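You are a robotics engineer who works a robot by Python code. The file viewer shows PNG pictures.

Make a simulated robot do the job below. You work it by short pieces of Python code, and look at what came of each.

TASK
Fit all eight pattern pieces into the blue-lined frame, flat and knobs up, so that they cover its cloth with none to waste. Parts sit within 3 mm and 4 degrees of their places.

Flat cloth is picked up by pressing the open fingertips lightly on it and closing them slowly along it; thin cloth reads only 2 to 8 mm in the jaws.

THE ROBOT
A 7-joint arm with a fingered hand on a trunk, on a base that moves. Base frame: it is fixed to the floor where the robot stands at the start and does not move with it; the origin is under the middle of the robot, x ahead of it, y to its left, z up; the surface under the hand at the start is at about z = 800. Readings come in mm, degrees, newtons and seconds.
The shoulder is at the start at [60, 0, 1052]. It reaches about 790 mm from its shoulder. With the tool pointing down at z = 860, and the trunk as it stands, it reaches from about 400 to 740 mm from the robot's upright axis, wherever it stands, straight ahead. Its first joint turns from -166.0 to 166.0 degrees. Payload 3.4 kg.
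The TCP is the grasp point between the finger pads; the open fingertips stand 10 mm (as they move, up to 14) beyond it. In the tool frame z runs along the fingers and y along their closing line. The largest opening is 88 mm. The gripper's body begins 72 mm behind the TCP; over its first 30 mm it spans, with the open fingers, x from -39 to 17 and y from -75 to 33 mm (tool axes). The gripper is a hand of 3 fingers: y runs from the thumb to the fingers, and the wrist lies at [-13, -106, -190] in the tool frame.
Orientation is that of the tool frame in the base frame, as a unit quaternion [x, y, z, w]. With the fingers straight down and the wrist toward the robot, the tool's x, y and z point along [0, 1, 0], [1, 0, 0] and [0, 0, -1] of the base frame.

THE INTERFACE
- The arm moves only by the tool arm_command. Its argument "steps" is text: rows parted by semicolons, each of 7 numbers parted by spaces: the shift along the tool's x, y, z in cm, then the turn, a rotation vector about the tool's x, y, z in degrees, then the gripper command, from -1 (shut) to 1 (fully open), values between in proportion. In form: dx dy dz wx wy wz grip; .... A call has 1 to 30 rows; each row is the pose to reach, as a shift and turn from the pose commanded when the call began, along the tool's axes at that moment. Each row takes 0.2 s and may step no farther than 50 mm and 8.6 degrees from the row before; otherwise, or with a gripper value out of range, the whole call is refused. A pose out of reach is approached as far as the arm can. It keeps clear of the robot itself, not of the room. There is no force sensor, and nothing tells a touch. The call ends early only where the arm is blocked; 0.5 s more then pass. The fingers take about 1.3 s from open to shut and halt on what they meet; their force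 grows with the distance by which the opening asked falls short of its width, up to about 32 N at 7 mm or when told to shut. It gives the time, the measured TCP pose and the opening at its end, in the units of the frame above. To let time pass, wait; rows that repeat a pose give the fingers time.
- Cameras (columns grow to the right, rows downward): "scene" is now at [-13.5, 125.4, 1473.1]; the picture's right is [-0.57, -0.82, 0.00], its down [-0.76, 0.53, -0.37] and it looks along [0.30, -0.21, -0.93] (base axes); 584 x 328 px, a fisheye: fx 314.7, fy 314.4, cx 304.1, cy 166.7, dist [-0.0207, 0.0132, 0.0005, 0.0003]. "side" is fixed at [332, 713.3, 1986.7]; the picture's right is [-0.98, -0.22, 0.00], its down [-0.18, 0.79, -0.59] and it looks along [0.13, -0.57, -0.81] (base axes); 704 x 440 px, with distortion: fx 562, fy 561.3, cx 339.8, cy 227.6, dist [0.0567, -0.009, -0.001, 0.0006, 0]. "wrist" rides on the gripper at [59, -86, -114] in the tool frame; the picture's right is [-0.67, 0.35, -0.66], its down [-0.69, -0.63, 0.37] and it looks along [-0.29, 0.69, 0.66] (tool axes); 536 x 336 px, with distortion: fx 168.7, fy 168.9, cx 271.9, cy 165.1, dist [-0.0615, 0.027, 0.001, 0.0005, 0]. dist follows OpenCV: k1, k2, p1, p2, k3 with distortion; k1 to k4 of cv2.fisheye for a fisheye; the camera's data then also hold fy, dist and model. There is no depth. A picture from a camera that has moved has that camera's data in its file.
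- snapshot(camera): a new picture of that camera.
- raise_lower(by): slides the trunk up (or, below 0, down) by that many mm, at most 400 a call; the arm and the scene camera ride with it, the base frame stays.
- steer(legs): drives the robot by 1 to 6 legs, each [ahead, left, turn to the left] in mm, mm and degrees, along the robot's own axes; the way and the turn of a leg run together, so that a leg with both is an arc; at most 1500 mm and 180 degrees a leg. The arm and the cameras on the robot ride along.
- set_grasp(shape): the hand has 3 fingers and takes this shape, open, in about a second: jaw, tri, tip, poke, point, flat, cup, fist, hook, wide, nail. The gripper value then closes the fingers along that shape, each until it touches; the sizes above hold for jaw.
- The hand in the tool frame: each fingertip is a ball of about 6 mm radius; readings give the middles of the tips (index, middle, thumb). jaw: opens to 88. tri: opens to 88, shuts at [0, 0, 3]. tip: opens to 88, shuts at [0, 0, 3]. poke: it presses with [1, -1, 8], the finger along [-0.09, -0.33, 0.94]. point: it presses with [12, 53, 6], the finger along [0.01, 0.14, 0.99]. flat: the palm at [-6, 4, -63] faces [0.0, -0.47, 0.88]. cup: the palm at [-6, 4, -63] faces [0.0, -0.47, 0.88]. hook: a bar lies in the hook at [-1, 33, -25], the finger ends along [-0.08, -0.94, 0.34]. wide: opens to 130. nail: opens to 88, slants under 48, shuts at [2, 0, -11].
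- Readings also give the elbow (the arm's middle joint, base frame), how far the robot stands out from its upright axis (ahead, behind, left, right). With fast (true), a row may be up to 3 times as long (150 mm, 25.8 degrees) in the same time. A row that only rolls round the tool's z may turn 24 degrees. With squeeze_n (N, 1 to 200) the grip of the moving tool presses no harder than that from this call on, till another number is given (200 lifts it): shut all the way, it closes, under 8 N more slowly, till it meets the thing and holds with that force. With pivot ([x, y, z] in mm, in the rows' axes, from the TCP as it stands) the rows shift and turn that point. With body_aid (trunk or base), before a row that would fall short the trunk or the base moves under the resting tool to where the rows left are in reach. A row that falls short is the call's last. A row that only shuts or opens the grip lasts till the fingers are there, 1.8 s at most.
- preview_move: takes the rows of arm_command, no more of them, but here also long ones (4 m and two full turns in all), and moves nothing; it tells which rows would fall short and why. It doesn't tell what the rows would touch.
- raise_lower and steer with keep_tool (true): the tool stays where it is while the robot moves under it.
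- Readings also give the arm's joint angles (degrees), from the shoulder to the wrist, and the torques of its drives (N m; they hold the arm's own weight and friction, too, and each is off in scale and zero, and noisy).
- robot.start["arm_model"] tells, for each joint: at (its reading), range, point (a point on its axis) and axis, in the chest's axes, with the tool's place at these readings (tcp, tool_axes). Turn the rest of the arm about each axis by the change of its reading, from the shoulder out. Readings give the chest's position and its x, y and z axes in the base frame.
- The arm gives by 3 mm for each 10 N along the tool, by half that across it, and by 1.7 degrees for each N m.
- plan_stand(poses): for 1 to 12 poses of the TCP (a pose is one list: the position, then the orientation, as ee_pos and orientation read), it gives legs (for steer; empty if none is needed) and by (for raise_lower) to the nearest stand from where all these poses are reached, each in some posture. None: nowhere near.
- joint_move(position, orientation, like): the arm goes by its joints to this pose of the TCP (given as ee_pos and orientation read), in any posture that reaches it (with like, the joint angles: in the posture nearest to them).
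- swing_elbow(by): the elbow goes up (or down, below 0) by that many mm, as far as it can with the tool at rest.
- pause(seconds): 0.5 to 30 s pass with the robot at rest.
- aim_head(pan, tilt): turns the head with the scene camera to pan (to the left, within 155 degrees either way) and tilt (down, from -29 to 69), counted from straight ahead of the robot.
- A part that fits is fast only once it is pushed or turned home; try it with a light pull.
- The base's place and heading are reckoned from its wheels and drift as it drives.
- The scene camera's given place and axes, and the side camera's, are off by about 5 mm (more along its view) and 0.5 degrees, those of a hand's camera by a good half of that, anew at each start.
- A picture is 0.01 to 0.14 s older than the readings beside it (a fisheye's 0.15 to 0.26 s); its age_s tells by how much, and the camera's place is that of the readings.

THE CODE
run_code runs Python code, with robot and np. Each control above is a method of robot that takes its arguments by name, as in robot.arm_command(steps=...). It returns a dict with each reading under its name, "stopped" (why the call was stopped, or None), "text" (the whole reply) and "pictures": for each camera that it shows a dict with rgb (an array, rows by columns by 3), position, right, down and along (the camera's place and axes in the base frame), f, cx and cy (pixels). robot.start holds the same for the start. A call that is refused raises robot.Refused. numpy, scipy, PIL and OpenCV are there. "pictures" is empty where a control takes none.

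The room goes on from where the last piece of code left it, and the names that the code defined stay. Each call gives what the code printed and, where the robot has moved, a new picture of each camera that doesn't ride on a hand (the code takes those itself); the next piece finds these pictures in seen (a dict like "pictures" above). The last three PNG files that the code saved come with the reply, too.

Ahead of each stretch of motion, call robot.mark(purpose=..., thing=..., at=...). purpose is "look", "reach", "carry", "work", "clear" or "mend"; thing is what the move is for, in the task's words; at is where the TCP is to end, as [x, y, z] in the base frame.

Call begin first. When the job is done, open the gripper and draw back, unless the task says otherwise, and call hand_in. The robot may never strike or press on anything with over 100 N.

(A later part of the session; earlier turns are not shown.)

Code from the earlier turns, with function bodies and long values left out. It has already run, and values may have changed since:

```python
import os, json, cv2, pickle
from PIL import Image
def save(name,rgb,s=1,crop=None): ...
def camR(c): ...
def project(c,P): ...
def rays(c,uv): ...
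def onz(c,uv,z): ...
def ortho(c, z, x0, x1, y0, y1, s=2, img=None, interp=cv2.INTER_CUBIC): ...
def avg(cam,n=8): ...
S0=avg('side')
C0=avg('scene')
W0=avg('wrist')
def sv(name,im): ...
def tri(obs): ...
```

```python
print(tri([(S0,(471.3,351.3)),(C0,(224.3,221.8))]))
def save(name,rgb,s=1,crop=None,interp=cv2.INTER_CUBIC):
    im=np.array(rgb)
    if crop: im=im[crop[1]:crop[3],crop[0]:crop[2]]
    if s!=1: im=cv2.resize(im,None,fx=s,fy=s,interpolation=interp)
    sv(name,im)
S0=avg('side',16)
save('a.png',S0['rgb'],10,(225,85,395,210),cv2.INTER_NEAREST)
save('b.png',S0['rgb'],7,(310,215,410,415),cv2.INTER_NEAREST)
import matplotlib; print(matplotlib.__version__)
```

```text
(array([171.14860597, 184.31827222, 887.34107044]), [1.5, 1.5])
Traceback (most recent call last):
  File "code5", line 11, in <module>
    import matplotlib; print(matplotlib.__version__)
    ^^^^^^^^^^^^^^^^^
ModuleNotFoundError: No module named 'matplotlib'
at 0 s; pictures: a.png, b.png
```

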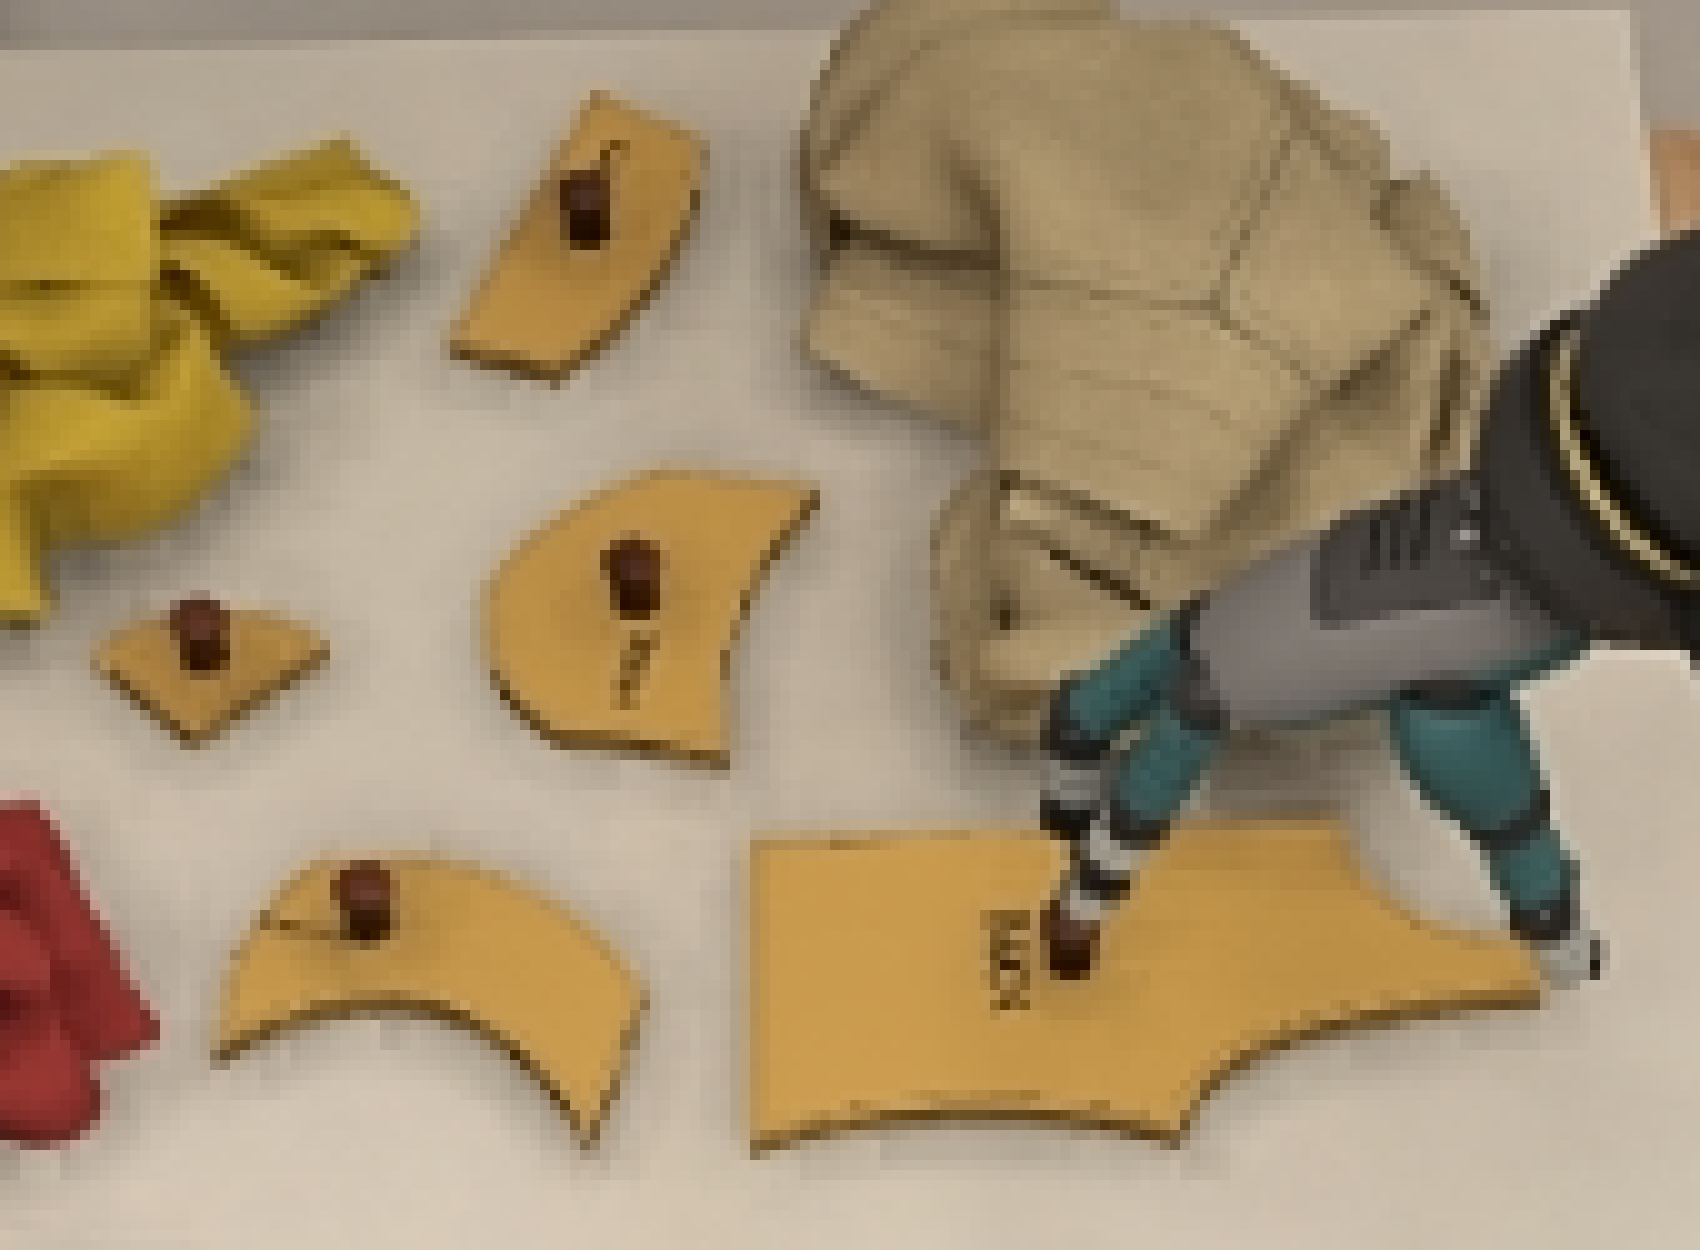

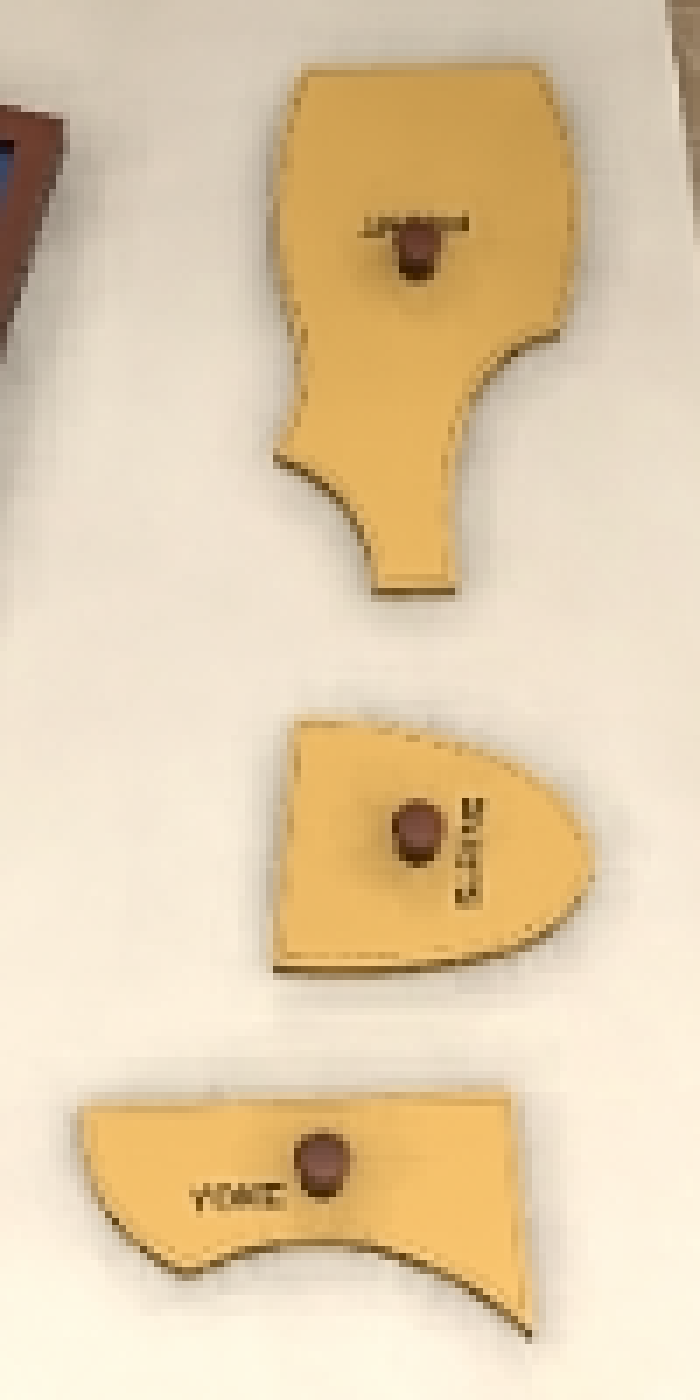

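```python
from scipy import ndimage as ndi
X1,Y1,SC=950,380,2.0
O=ortho(S0,805,280,950,-660,380,SC)
yl=1-O[...,2]/np.maximum(O[...,0],1)
m=(yl>0.40)&(O[...,0]>135)&(O[...,1]/np.maximum(O[...,0],1)>0.6)
seeds={'yoke':(420,275),'sleeve':(410,160),'front':(430,-110),'back':(630,-260),'facing':(720,-235),'hood':(760,-385),'gusset':(845,-315),'cuff':(790,-495)}
lab,n=ndi.label(m)
def w2p(p): return (int((X1-p[0])*SC),int((Y1-p[1])*SC))
OUT={}
vis=O.copy()
for k,p in seeds.items():
    mm=ndi.binary_fill_holes(lab==lab[w2p(p)])
    cs,_=cv2.findContours(mm.astype(np.uint8),cv2.RETR_EXTERNAL,cv2.CHAIN_APPROX_NONE)
    c=max(cs,key=len)[:,0,:]
    cv2.polylines(vis,[c],True,(255,0,0),1)
    OUT[k]=np.stack([X1-c[:,1]/SC,Y1-c[:,0]/SC],-1)
    print(k,mm.sum()/SC**2)
sv('a.png',vis[100:1300,100:2000])
```

```text
yoke 6731.25
sleeve 7273.5
front 17668.75
back 16902.25
facing 6041.5
hood 7186.0
gusset 1461.25
cuff 5102.0
at 0 s; pictures: a.png
```

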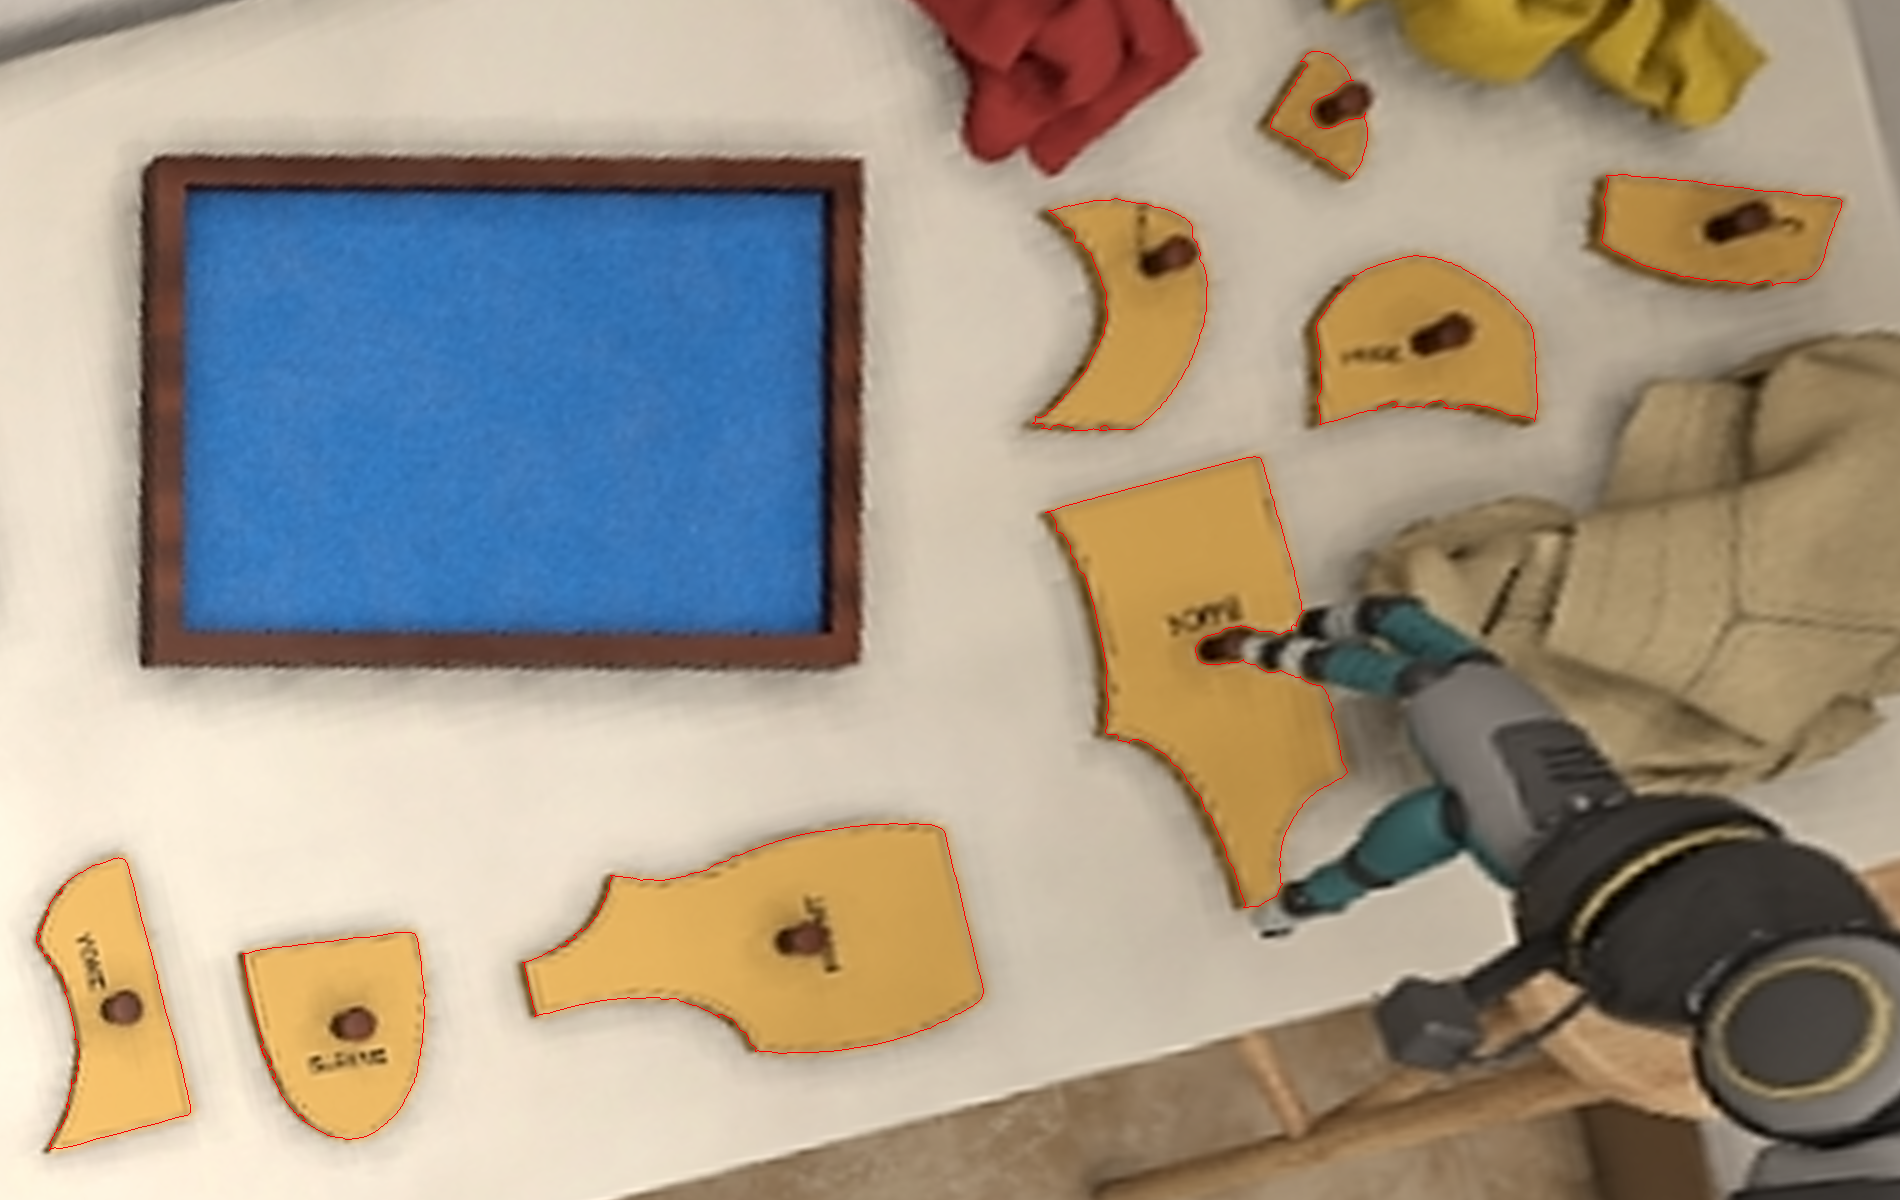

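```python
from scipy.optimize import least_squares
def px2w(x,y): return np.array([X1-(y+100)/SC,Y1-(x+100)/SC])
def R2(a): a=np.radians(a); return np.array([[np.cos(a),-np.sin(a)],[np.sin(a),np.cos(a)]])
# repair occluded outlines
def fillconv(k,keepbox):
    pass
MASK={}
for k,p in seeds.items():
    mm=ndi.binary_fill_holes(lab==lab[w2p(p)]).astype(np.uint8)
    if k=='back': cv2.fillPoly(mm,[np.array([[1262,457],[1347,770],[1150,700],[1150,600]])+100],1)
    if k=='gusset':
        cs,_=cv2.findContours(mm,cv2.RETR_EXTERNAL,cv2.CHAIN_APPROX_NONE); cv2.fillPoly(mm,[cv2.convexHull(max(cs,key=len))],1)
    if k=='facing': cv2.fillPoly(mm,[np.array([[1190,218],[1205,270],[1130,280],[1130,230]])+100],1)
    mm=(ndi.gaussian_filter(mm.astype(float),1.5)>0.5).astype(np.uint8)
    MASK[k]=mm
    cs,_=cv2.findContours(mm,cv2.RETR_EXTERNAL,cv2.CHAIN_APPROX_NONE)
    c=max(cs,key=len)[:,0,:]
    OUT[k]=np.stack([X1-c[:,1]/SC,Y1-c[:,0]/SC],-1)
KN0={'yoke':px2w(115,1009),'sleeve':px2w(346,1025),'front':px2w(790,941),'back':px2w(1210,651),'facing':px2w(1153,262),'hood':px2w(1424,342),'gusset':px2w(1326,112),'cuff':px2w(1717,229)}
print(KN0)
# initial guesses from two corner pairs (picture px -> frame px)
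def rigid(a,b):
    a=np.array(a,float); b=np.array(b,float); ca=a.mean(0); cb=b.mean(0)
    H=(a-ca).T@(b-cb); th=np.degrees(np.arctan2(H[0,1]-H[1,0],H[0,0]+H[1,1]))
    return th,cb-R2(th)@ca
G={'back':([(1262,457),(1045,513)],[(828,188),(604,188)]),
'front':([(985,995),(943,827),(522,963)],[(604,188),(430,188),(450,632)]),
'sleeve':([(243,953),(417,932)],[(690,632),(512,632)]),
'gusset':([(1270,127),(1352,178),(1310,55)],[(828,632),(828,535),(740,632)]),
'yoke':([(190,1112),(125,857)],[(186,632),(450,632)]),
'cuff':([(1608,175),(1842,200)],[(186,188),(425,188)]),
'hood':([(1320,424),(1316,325)],[(186,260),(186,360)]),
'facing':([(1030,425),(1137,428)],[(186,370),(186,480)])}
POSE={}
for k,(a,b) in G.items():
    th,t=rigid([px2w(*p) for p in a],[px2w(*p) for p in b]); POSE[k]=np.r_[R2(th)@KN0[k]+t,th]
COL={'yoke':(255,80,80),'sleeve':(80,255,80),'front':(80,80,255),'back':(255,255,0),'facing':(255,0,255),'hood':(0,255,255),'gusset':(255,150,0),'cuff':(200,200,200)}
def drawlay(POSE,name,SH=None):
    im=np.zeros((1000,1400,3),np.uint8); f=lambda P:np.stack([(250-P[:,1])*4,(820-P[:,0])*4],-1)
    for k,p in POSE.items():
        P=(OUT[k]-KN0[k] if SH is None else SH[k])@R2(p[2]).T+p[:2]
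        cv2.polylines(im,[(f(P)*16).astype(np.int32)],True,COL[k],1,cv2.LINE_AA,4)
        q=f(p[None,:2])[0].astype(int); cv2.circle(im,tuple(map(int,q)),30,COL[k]); cv2.putText(im,k,(int(q[0]),int(q[1])+55),0,0.7,COL[k])
    sv(name,im)
drawlay(POSE,'a.png'); print(POSE)
```

```text
{'yoke': array([395.5, 272.5]), 'sleeve': array([387.5, 157. ]), 'front': array([429.5, -65. ]), 'back': array([ 574.5, -275. ]), 'facing': array([ 769. , -246.5]), 'hood': array([ 729., -382.]), 'gusset': array([ 844., -333.]), 'cuff': array([ 785.5, -528.5])}
{'back': array([718.57392809, -34.61395882, -14.4702941 ]), 'front': array([717.47424682,  80.04152223,  74.83640113]), 'sleeve': array([625.91138032,  32.4997833 , 173.11827637]), 'gusset': array([604.83429291, -62.05383864, 119.77911624]), 'yoke': array([ 607.61735426,  177.62159932, -104.30027745]), 'cuff': array([784.9424867 , 179.02302945,   6.09821195]), 'hood': array([730.9029161, 290.6128224, 177.6862775]), 'facing': array([655.06881925, 153.80839276, -88.39399701])}
at 0 s; pictures: a.png
```

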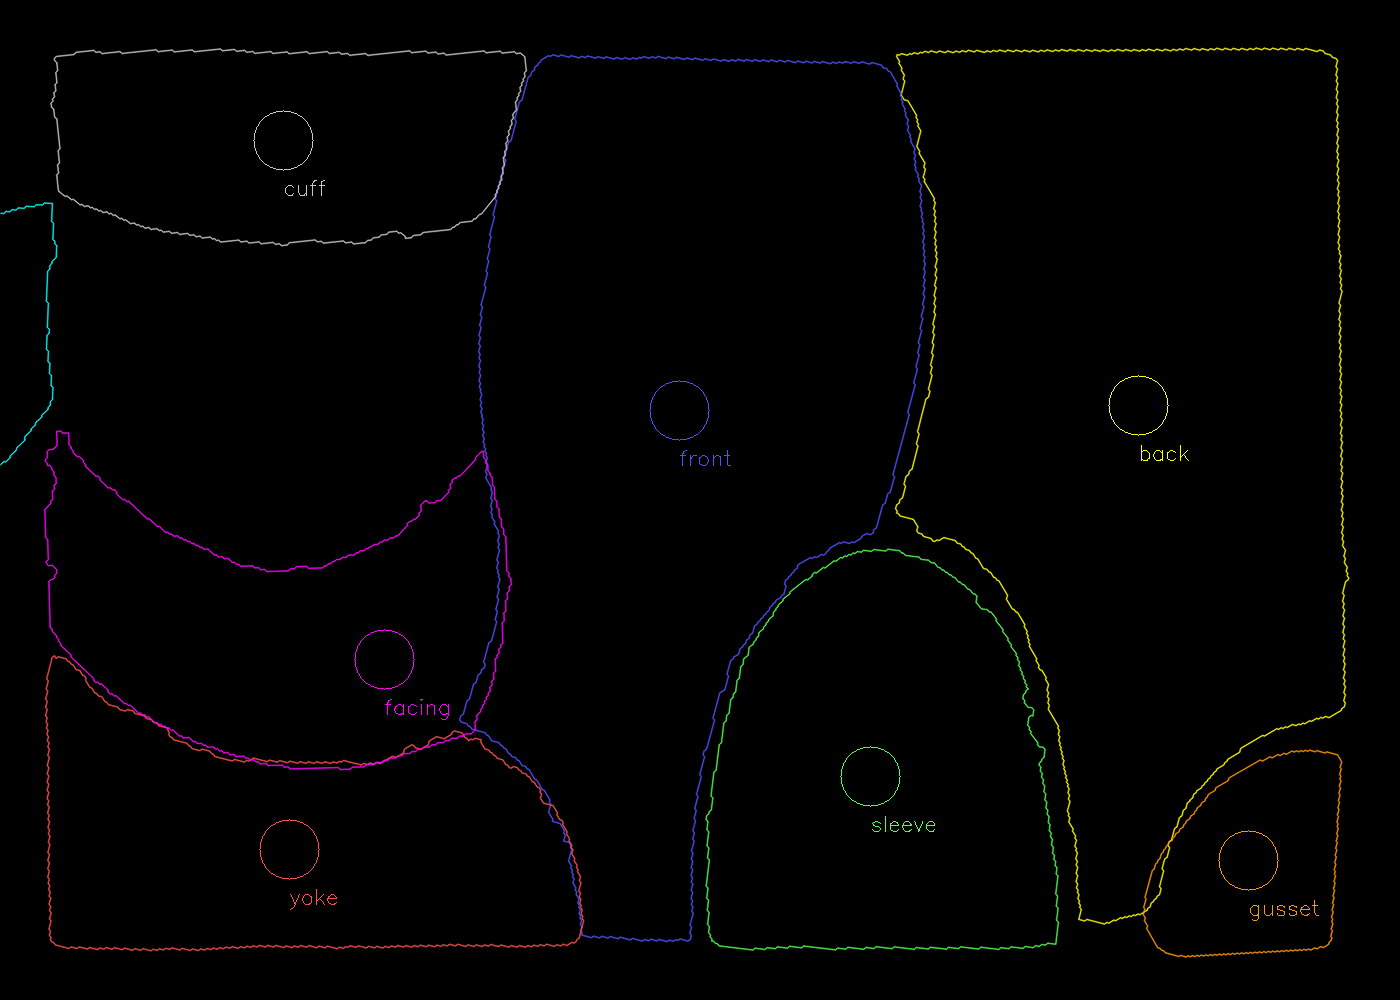

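```python
import time; print(os.cpu_count())
W0=avg('wrist',24)
save('a.png',W0['rgb'],6,(0,150,240,310),cv2.INTER_NEAREST)
save('b.png',W0['rgb'],7,(90,65,270,215),cv2.INTER_NEAREST)
for z in (800,820,840): print(onz(S0,[(466.3,363.8)],z))
print('stool feet',onz(S0,[(427,214)],0), onz(S0,[(408,130)],450))
print('base',onz(S0,[(424,341),(438,345),(433,405)],200))
print('table',onz(S0,[(388,86),(189,90),(435,430),(127,430)],800))
print('leg',onz(C0,[(189,305)],0))
```

```text
2
[[165.58388777 175.3767088  800.        ]]
[[168.38857492 184.44257702 820.        ]]
[[171.19326208 193.50844525 840.        ]]
stool feet [[ 283.10082718 -850.69372722    0.        ]] [[ 418.30361025 -886.13617226  450.        ]]
base [[ 228.55184787 -146.73089673  200.        ]
 [ 180.39183655 -142.64189122  200.        ]
 [ 172.86290554   64.60202699  200.        ]]
table [[ 490.06535872 -703.30929943  800.        ]
 [1097.89303587 -546.62736653  800.        ]
 [ 216.33046564  332.68334603  800.        ]
 [ 832.76027999  467.64660524  800.        ]]
leg [[201.23698365 644.38633985   0.        ]]
at 0 s; pictures: a.png, b.png
```

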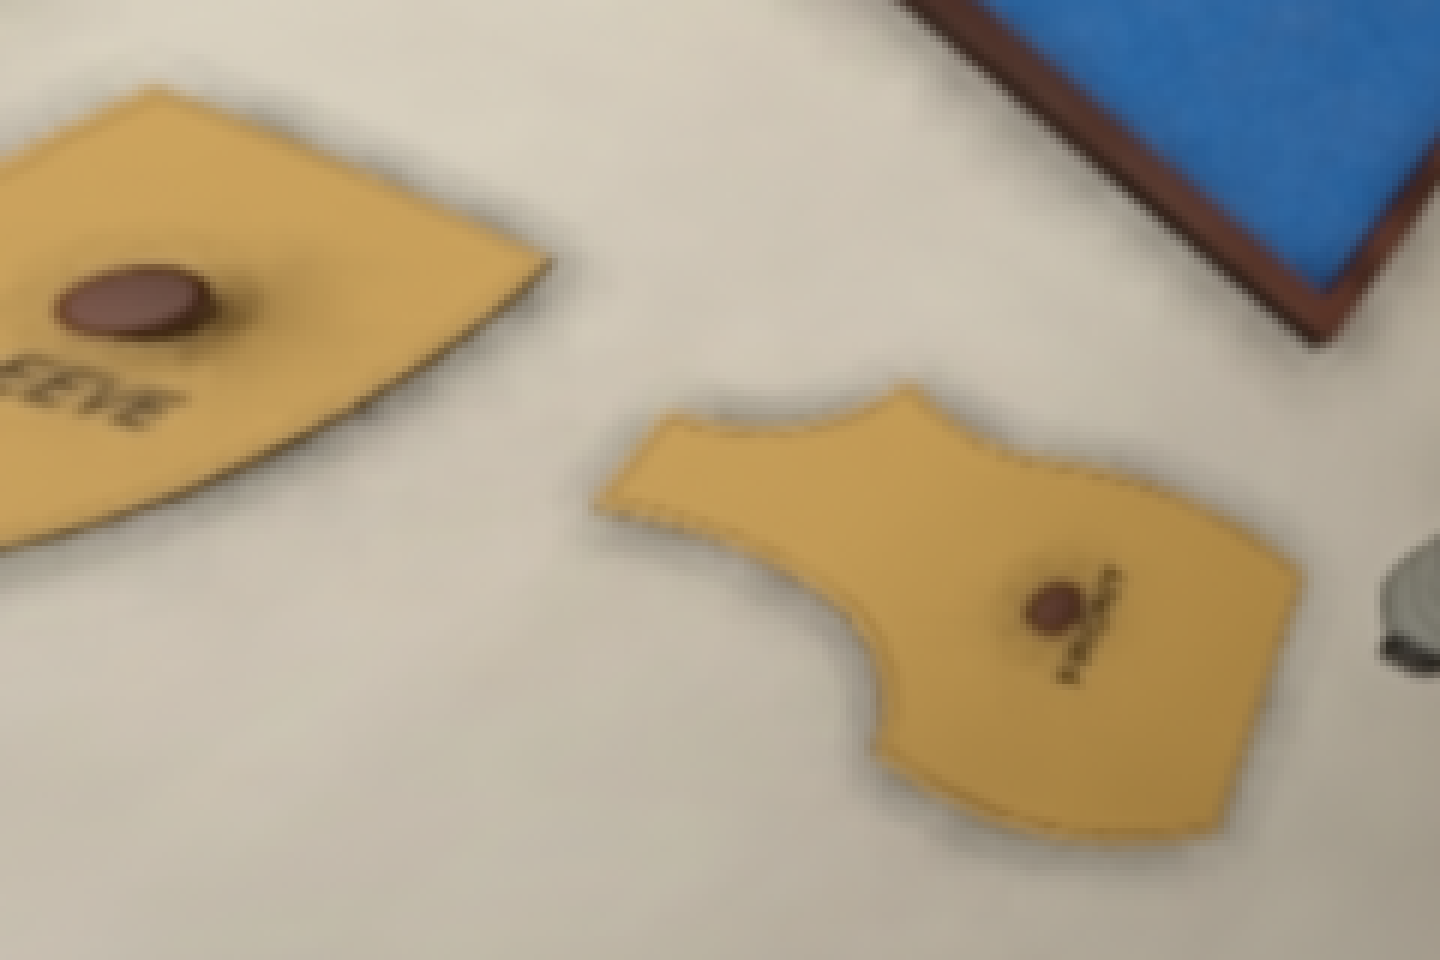

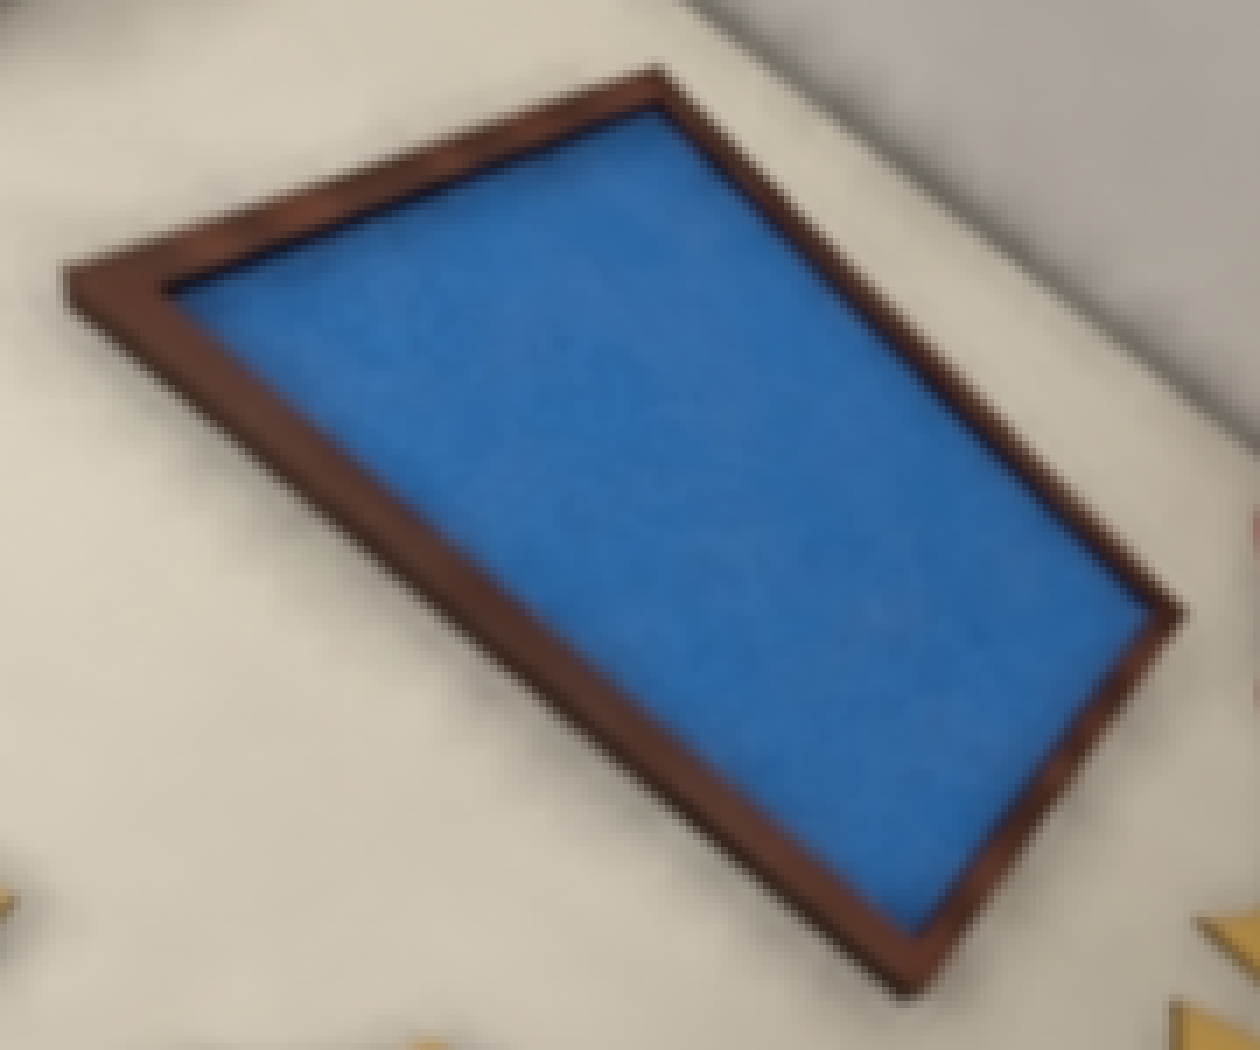

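```python
src=r'''
import numpy as np, cv2, pickle
from scipy import ndimage as ndi
from scipy.spatial.transform import Rotation as Rot
SEAMS={'s12':(1,2),'s23':(2,3),'s24':(2,4),'s56':(5,6),'s78':(7,8),'s8a':(8,10),'sac':(10,12),'sce':(12,14),'s89':(8,9),'sab':(10,11),'scd':(12,13)}
# counter-clockwise node loops; 20..23 frame corners (bl, br, tr, tl)
LOOP={'back':[20,1,2,3,5,6],'front':[1,14,12,10,8,7,4,2],'sleeve':[2,4,3],'gusset':[6,5,23],
      'yoke':[8,9,22,7],'facing':[10,11,9,8],'hood':[12,13,11,10],'cuff':[14,21,13,12]}
SK={v:k for k,v in SEAMS.items()}
def nodes(P):
    w,h=P['WH']/2; n=P['nw']; j=P['nj']
    return {20:(-w,-h),21:(w,-h),22:(w,h),23:(-w,h),1:(n[0],-h),14:(n[1],-h),3:(n[2],h),4:(n[3],h),5:(n[4],h),7:(n[5],h),
            6:(-w,n[6]),9:(w,n[7]),11:(w,n[8]),13:(w,n[9]),2:j[0:2],8:j[2:4],10:j[4:6],12:j[6:8]}
def seam(P,k,t,N):
    a,b=SEAMS[k]; A=np.array(N[a],float); B=np.array(N[b],float); d=B-A; L=np.hypot(*d); e=d/L; n=np.array([-e[1],e[0]]); q=P[k]
    def f(t):
        t=t[:,None]; C1=A+d/3+q[0]*n+q[2]*e; C2=A+2*d/3+q[1]*n+q[3]*e
        X=(1-t)**3*A+3*(1-t)**2*t*C1+3*(1-t)*t*t*C2+t**3*B
        return X+n*(q[4]*np.sin(3*np.pi*t)+q[5]*np.sin(4*np.pi*t)+q[6]*np.sin(5*np.pi*t))
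    X=f(t); T=f(t+1e-4)-f(t-1e-4); T/=np.linalg.norm(T,axis=1)[:,None]
    return X,T
def edgepts(P,name,ei,t,N=None):
    N=N or nodes(P); L=LOOP[name]; a,b=L[ei],L[(ei+1)%len(L)]
    if (a,b) in SK: X,T=seam(P,SK[(a,b)],t,N); g=P['gap'][0]/2
    elif (b,a) in SK: X,T=seam(P,SK[(b,a)],1-t,N); T=-T; g=P['gap'][0]/2
    else:
        A=np.array(N[a],float);B=np.array(N[b],float); X=A+(B-A)*t[:,None]; T=np.tile((B-A)/np.hypot(*(B-A)),(len(t),1)); g=P['gap'][1]
    n=np.stack([T[:,1],-T[:,0]],-1)
    return X-g*n,n
TS={}
def setTS(P,step=1.5,trim=3.0):
    for name,L in LOOP.items():
        TS[name]=[]
        for ei in range(len(L)):
            t=np.linspace(0,1,200); X,_=edgepts(P,name,ei,t); s=np.r_[0,np.cumsum(np.linalg.norm(np.diff(X,axis=0),axis=1))]
            TS[name].append(np.interp(np.linspace(trim,s[-1]-trim,int((s[-1]-2*trim)/step)+1),s,t))
def shape(P,name):
    N=nodes(P); r=[edgepts(P,name,ei,t,N) for ei,t in enumerate(TS[name])]
    return np.vstack([a for a,b in r]),np.vstack([b for a,b in r])
def eidx(name): return np.concatenate([np.full(len(t),i) for i,t in enumerate(TS[name])])
def poly(P,name,step=0.5):
    N=nodes(P); E=[]
    for ei in range(len(LOOP[name])):
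        X,n=edgepts(P,name,ei,np.linspace(-0.0,1.0,400),N); E.append(X)
    out=[]; m=len(E); cut=[[0,400] for i in range(m)]
    for i in range(m):
        A=E[i][-120:]; B=E[(i+1)%m][:120]; D=np.linalg.norm(A[:,None]-B[None],axis=2); a,b=np.unravel_index(D.argmin(),D.shape)
        cut[i][1]=280+a+1; cut[(i+1)%m][0]=b
    for i in range(m):
        X=E[i][cut[i][0]:cut[i][1]]; s=np.r_[0,np.cumsum(np.linalg.norm(np.diff(X,axis=0),axis=1))]
        ss=np.linspace(0,s[-1],int(s[-1]/step)+1); out.append(np.stack([np.interp(ss,s,X[:,0]),np.interp(ss,s,X[:,1])],-1))
    return np.vstack(out)
'''
open('geom.py','w').write(src); exec(src)
P={'WH':np.array([322.,224.]),'nw':np.array([-50.,40,-93,-1,-115,28,61,36,-19,-75]),'nj':np.array([-47.5,9.5,57.5,57,52.5,-12,50,-72]),'gap':np.array([1.5,1.5])}
for k in SEAMS: P[k]=np.zeros(7)
P['s12'][:2]=13; P['s23'][:4]=(30,10,-15,-10); P['s24'][:4]=(-30,-10,-15,-10); P['s56'][:2]=(17,17); P['s78'][:2]=-10; P['s8a'][:2]=-8; P['s89'][:2]=-27; P['sab'][:2]=43; P['scd'][:2]=15
P['sab'][:2]=43;P['s89'][:2]=27
setTS(P)
# piece pose: world = R(th)*(X-knob_layout)+pos ; start from the rough layout (A)
POSE['hood']=np.array([725.,182.,-178.])
th,t=rigid([px2w(1535,420),px2w(1532,328)],[px2w(186,262),px2w(186,357)]); POSE['hood']=np.r_[R2(th)@KN0['hood']+t,th]
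FC=np.array([820-497/4,250-695/4])
CEN={}
for k,p in POSE.items():
    CEN[k]=R2(-90)@(p[:2]-FC); P['kn_'+k]=CEN[k].copy(); P['p0_'+k]=np.r_[KN0[k],90-p[2]]
from scipy.spatial import cKDTree
keys=['WH','nw','nj']+list(SEAMS)+['p0_'+k for k in LOOP]
x0=np.concatenate([P[k] for k in keys]); sg=np.concatenate([[1,1],[10]*18]+[[30,30,10,10,.01,.01,.01]]*11+[[10,10,10]]*8)
def unp(x):
    Q=dict(P); i=0
    for k in keys: Q[k]=x[i:i+len(P[k])]; i+=len(P[k])
    return Q
TR={k:cKDTree(OUT[k]) for k in LOOP}
x=x0.copy()
for it in range(12):
    Q=unp(x); M={}
    for k in LOOP:
        X,n=shape(Q,k); p=Q['p0_'+k]; Wd=(X-CEN[k])@R2(p[2]).T+p[:2]; M[k]=OUT[k][TR[k].query(Wd)[1]]
    def res(x):
        Q=unp(x); r=[]
        for k in LOOP:
            X,n=shape(Q,k); p=Q['p0_'+k]; r.append((((X-CEN[k])@R2(p[2]).T+p[:2]-M[k])*(n@R2(p[2]).T)).sum(1))
        return np.concatenate(r+[(x-x0)/sg])
    s=least_squares(res,x,max_nfev=3); x=s.x
print(np.sqrt((s.fun**2).mean()))
P=unp(x); P={k:np.array(v) for k,v in P.items()}; setTS(P)
for k in keys: print(k,P[k].round(1))
im=np.zeros((1000,1400,3),np.uint8); f=lambda X:(np.stack([700+X[:,0]*4,500-X[:,1]*4],-1)*16).astype(np.int32)
for k in LOOP:
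    p=P['p0_'+k]; cv2.polylines(im,[f((OUT[k]-p[:2])@R2(p[2])+CEN[k])],True,COL[k],1,cv2.LINE_AA,4); cv2.polylines(im,[f(poly(P,k))],True,(255,255,255),1,cv2.LINE_AA,4)
sv('a.png',im)
```

```text
0.503715536144356
WH [324.9 222.7]
nw [ -48.9   40.3  -93.7   -4.7 -118.2   26.1   58.9   30.5  -26.   -74.8]
nj [-47.5   8.6  57.4  55.7  52.2 -18.1  51.3 -69.4]
s12 [15.4 13.7 -0.2  0.1  0.  -0.  -0. ]
s23 [ 32.7  18.8 -16.4 -13.8   0.   -0.    0. ]
s24 [-27.9 -24.  -18.9  -8.3  -0.   -0.   -0. ]
s56 [ 15.5  31.5 -27.8   2.1   0.    0.    0. ]
s78 [-14.4 -14.1   5.   -1.6   0.   -0.    0. ]
s8a [-16.5  -3.6   5.1   5.    0.   -0.   -0. ]
sac [ 3.7 -1.   9.   0.2 -0.  -0.   0. ]
sce [-0.2  1.8 -0.5 -0.8 -0.  -0.   0. ]
s89 [27.3 23.8 -1.4  3.   0.   0.   0. ]
sab [51.7 42.1 -5.6  1.  -0.   0.   0. ]
scd [13.6 14.3 -2.8  5.4  0.   0.  -0. ]
p0_back [ 576.8 -274.9  105.2]
p0_front [431.1 -64.1  14.1]
p0_sleeve [390.4 155.5 -82.9]
p0_gusset [ 846.9 -330.6  -31.1]
p0_yoke [395.4 269.9 194.8]
p0_facing [ 769.3 -250.1  178.8]
p0_hood [ 727.5 -382.2  -86.7]
p0_cuff [ 786.7 -529.7   83.8]
at 0 s; pictures: a.png
```

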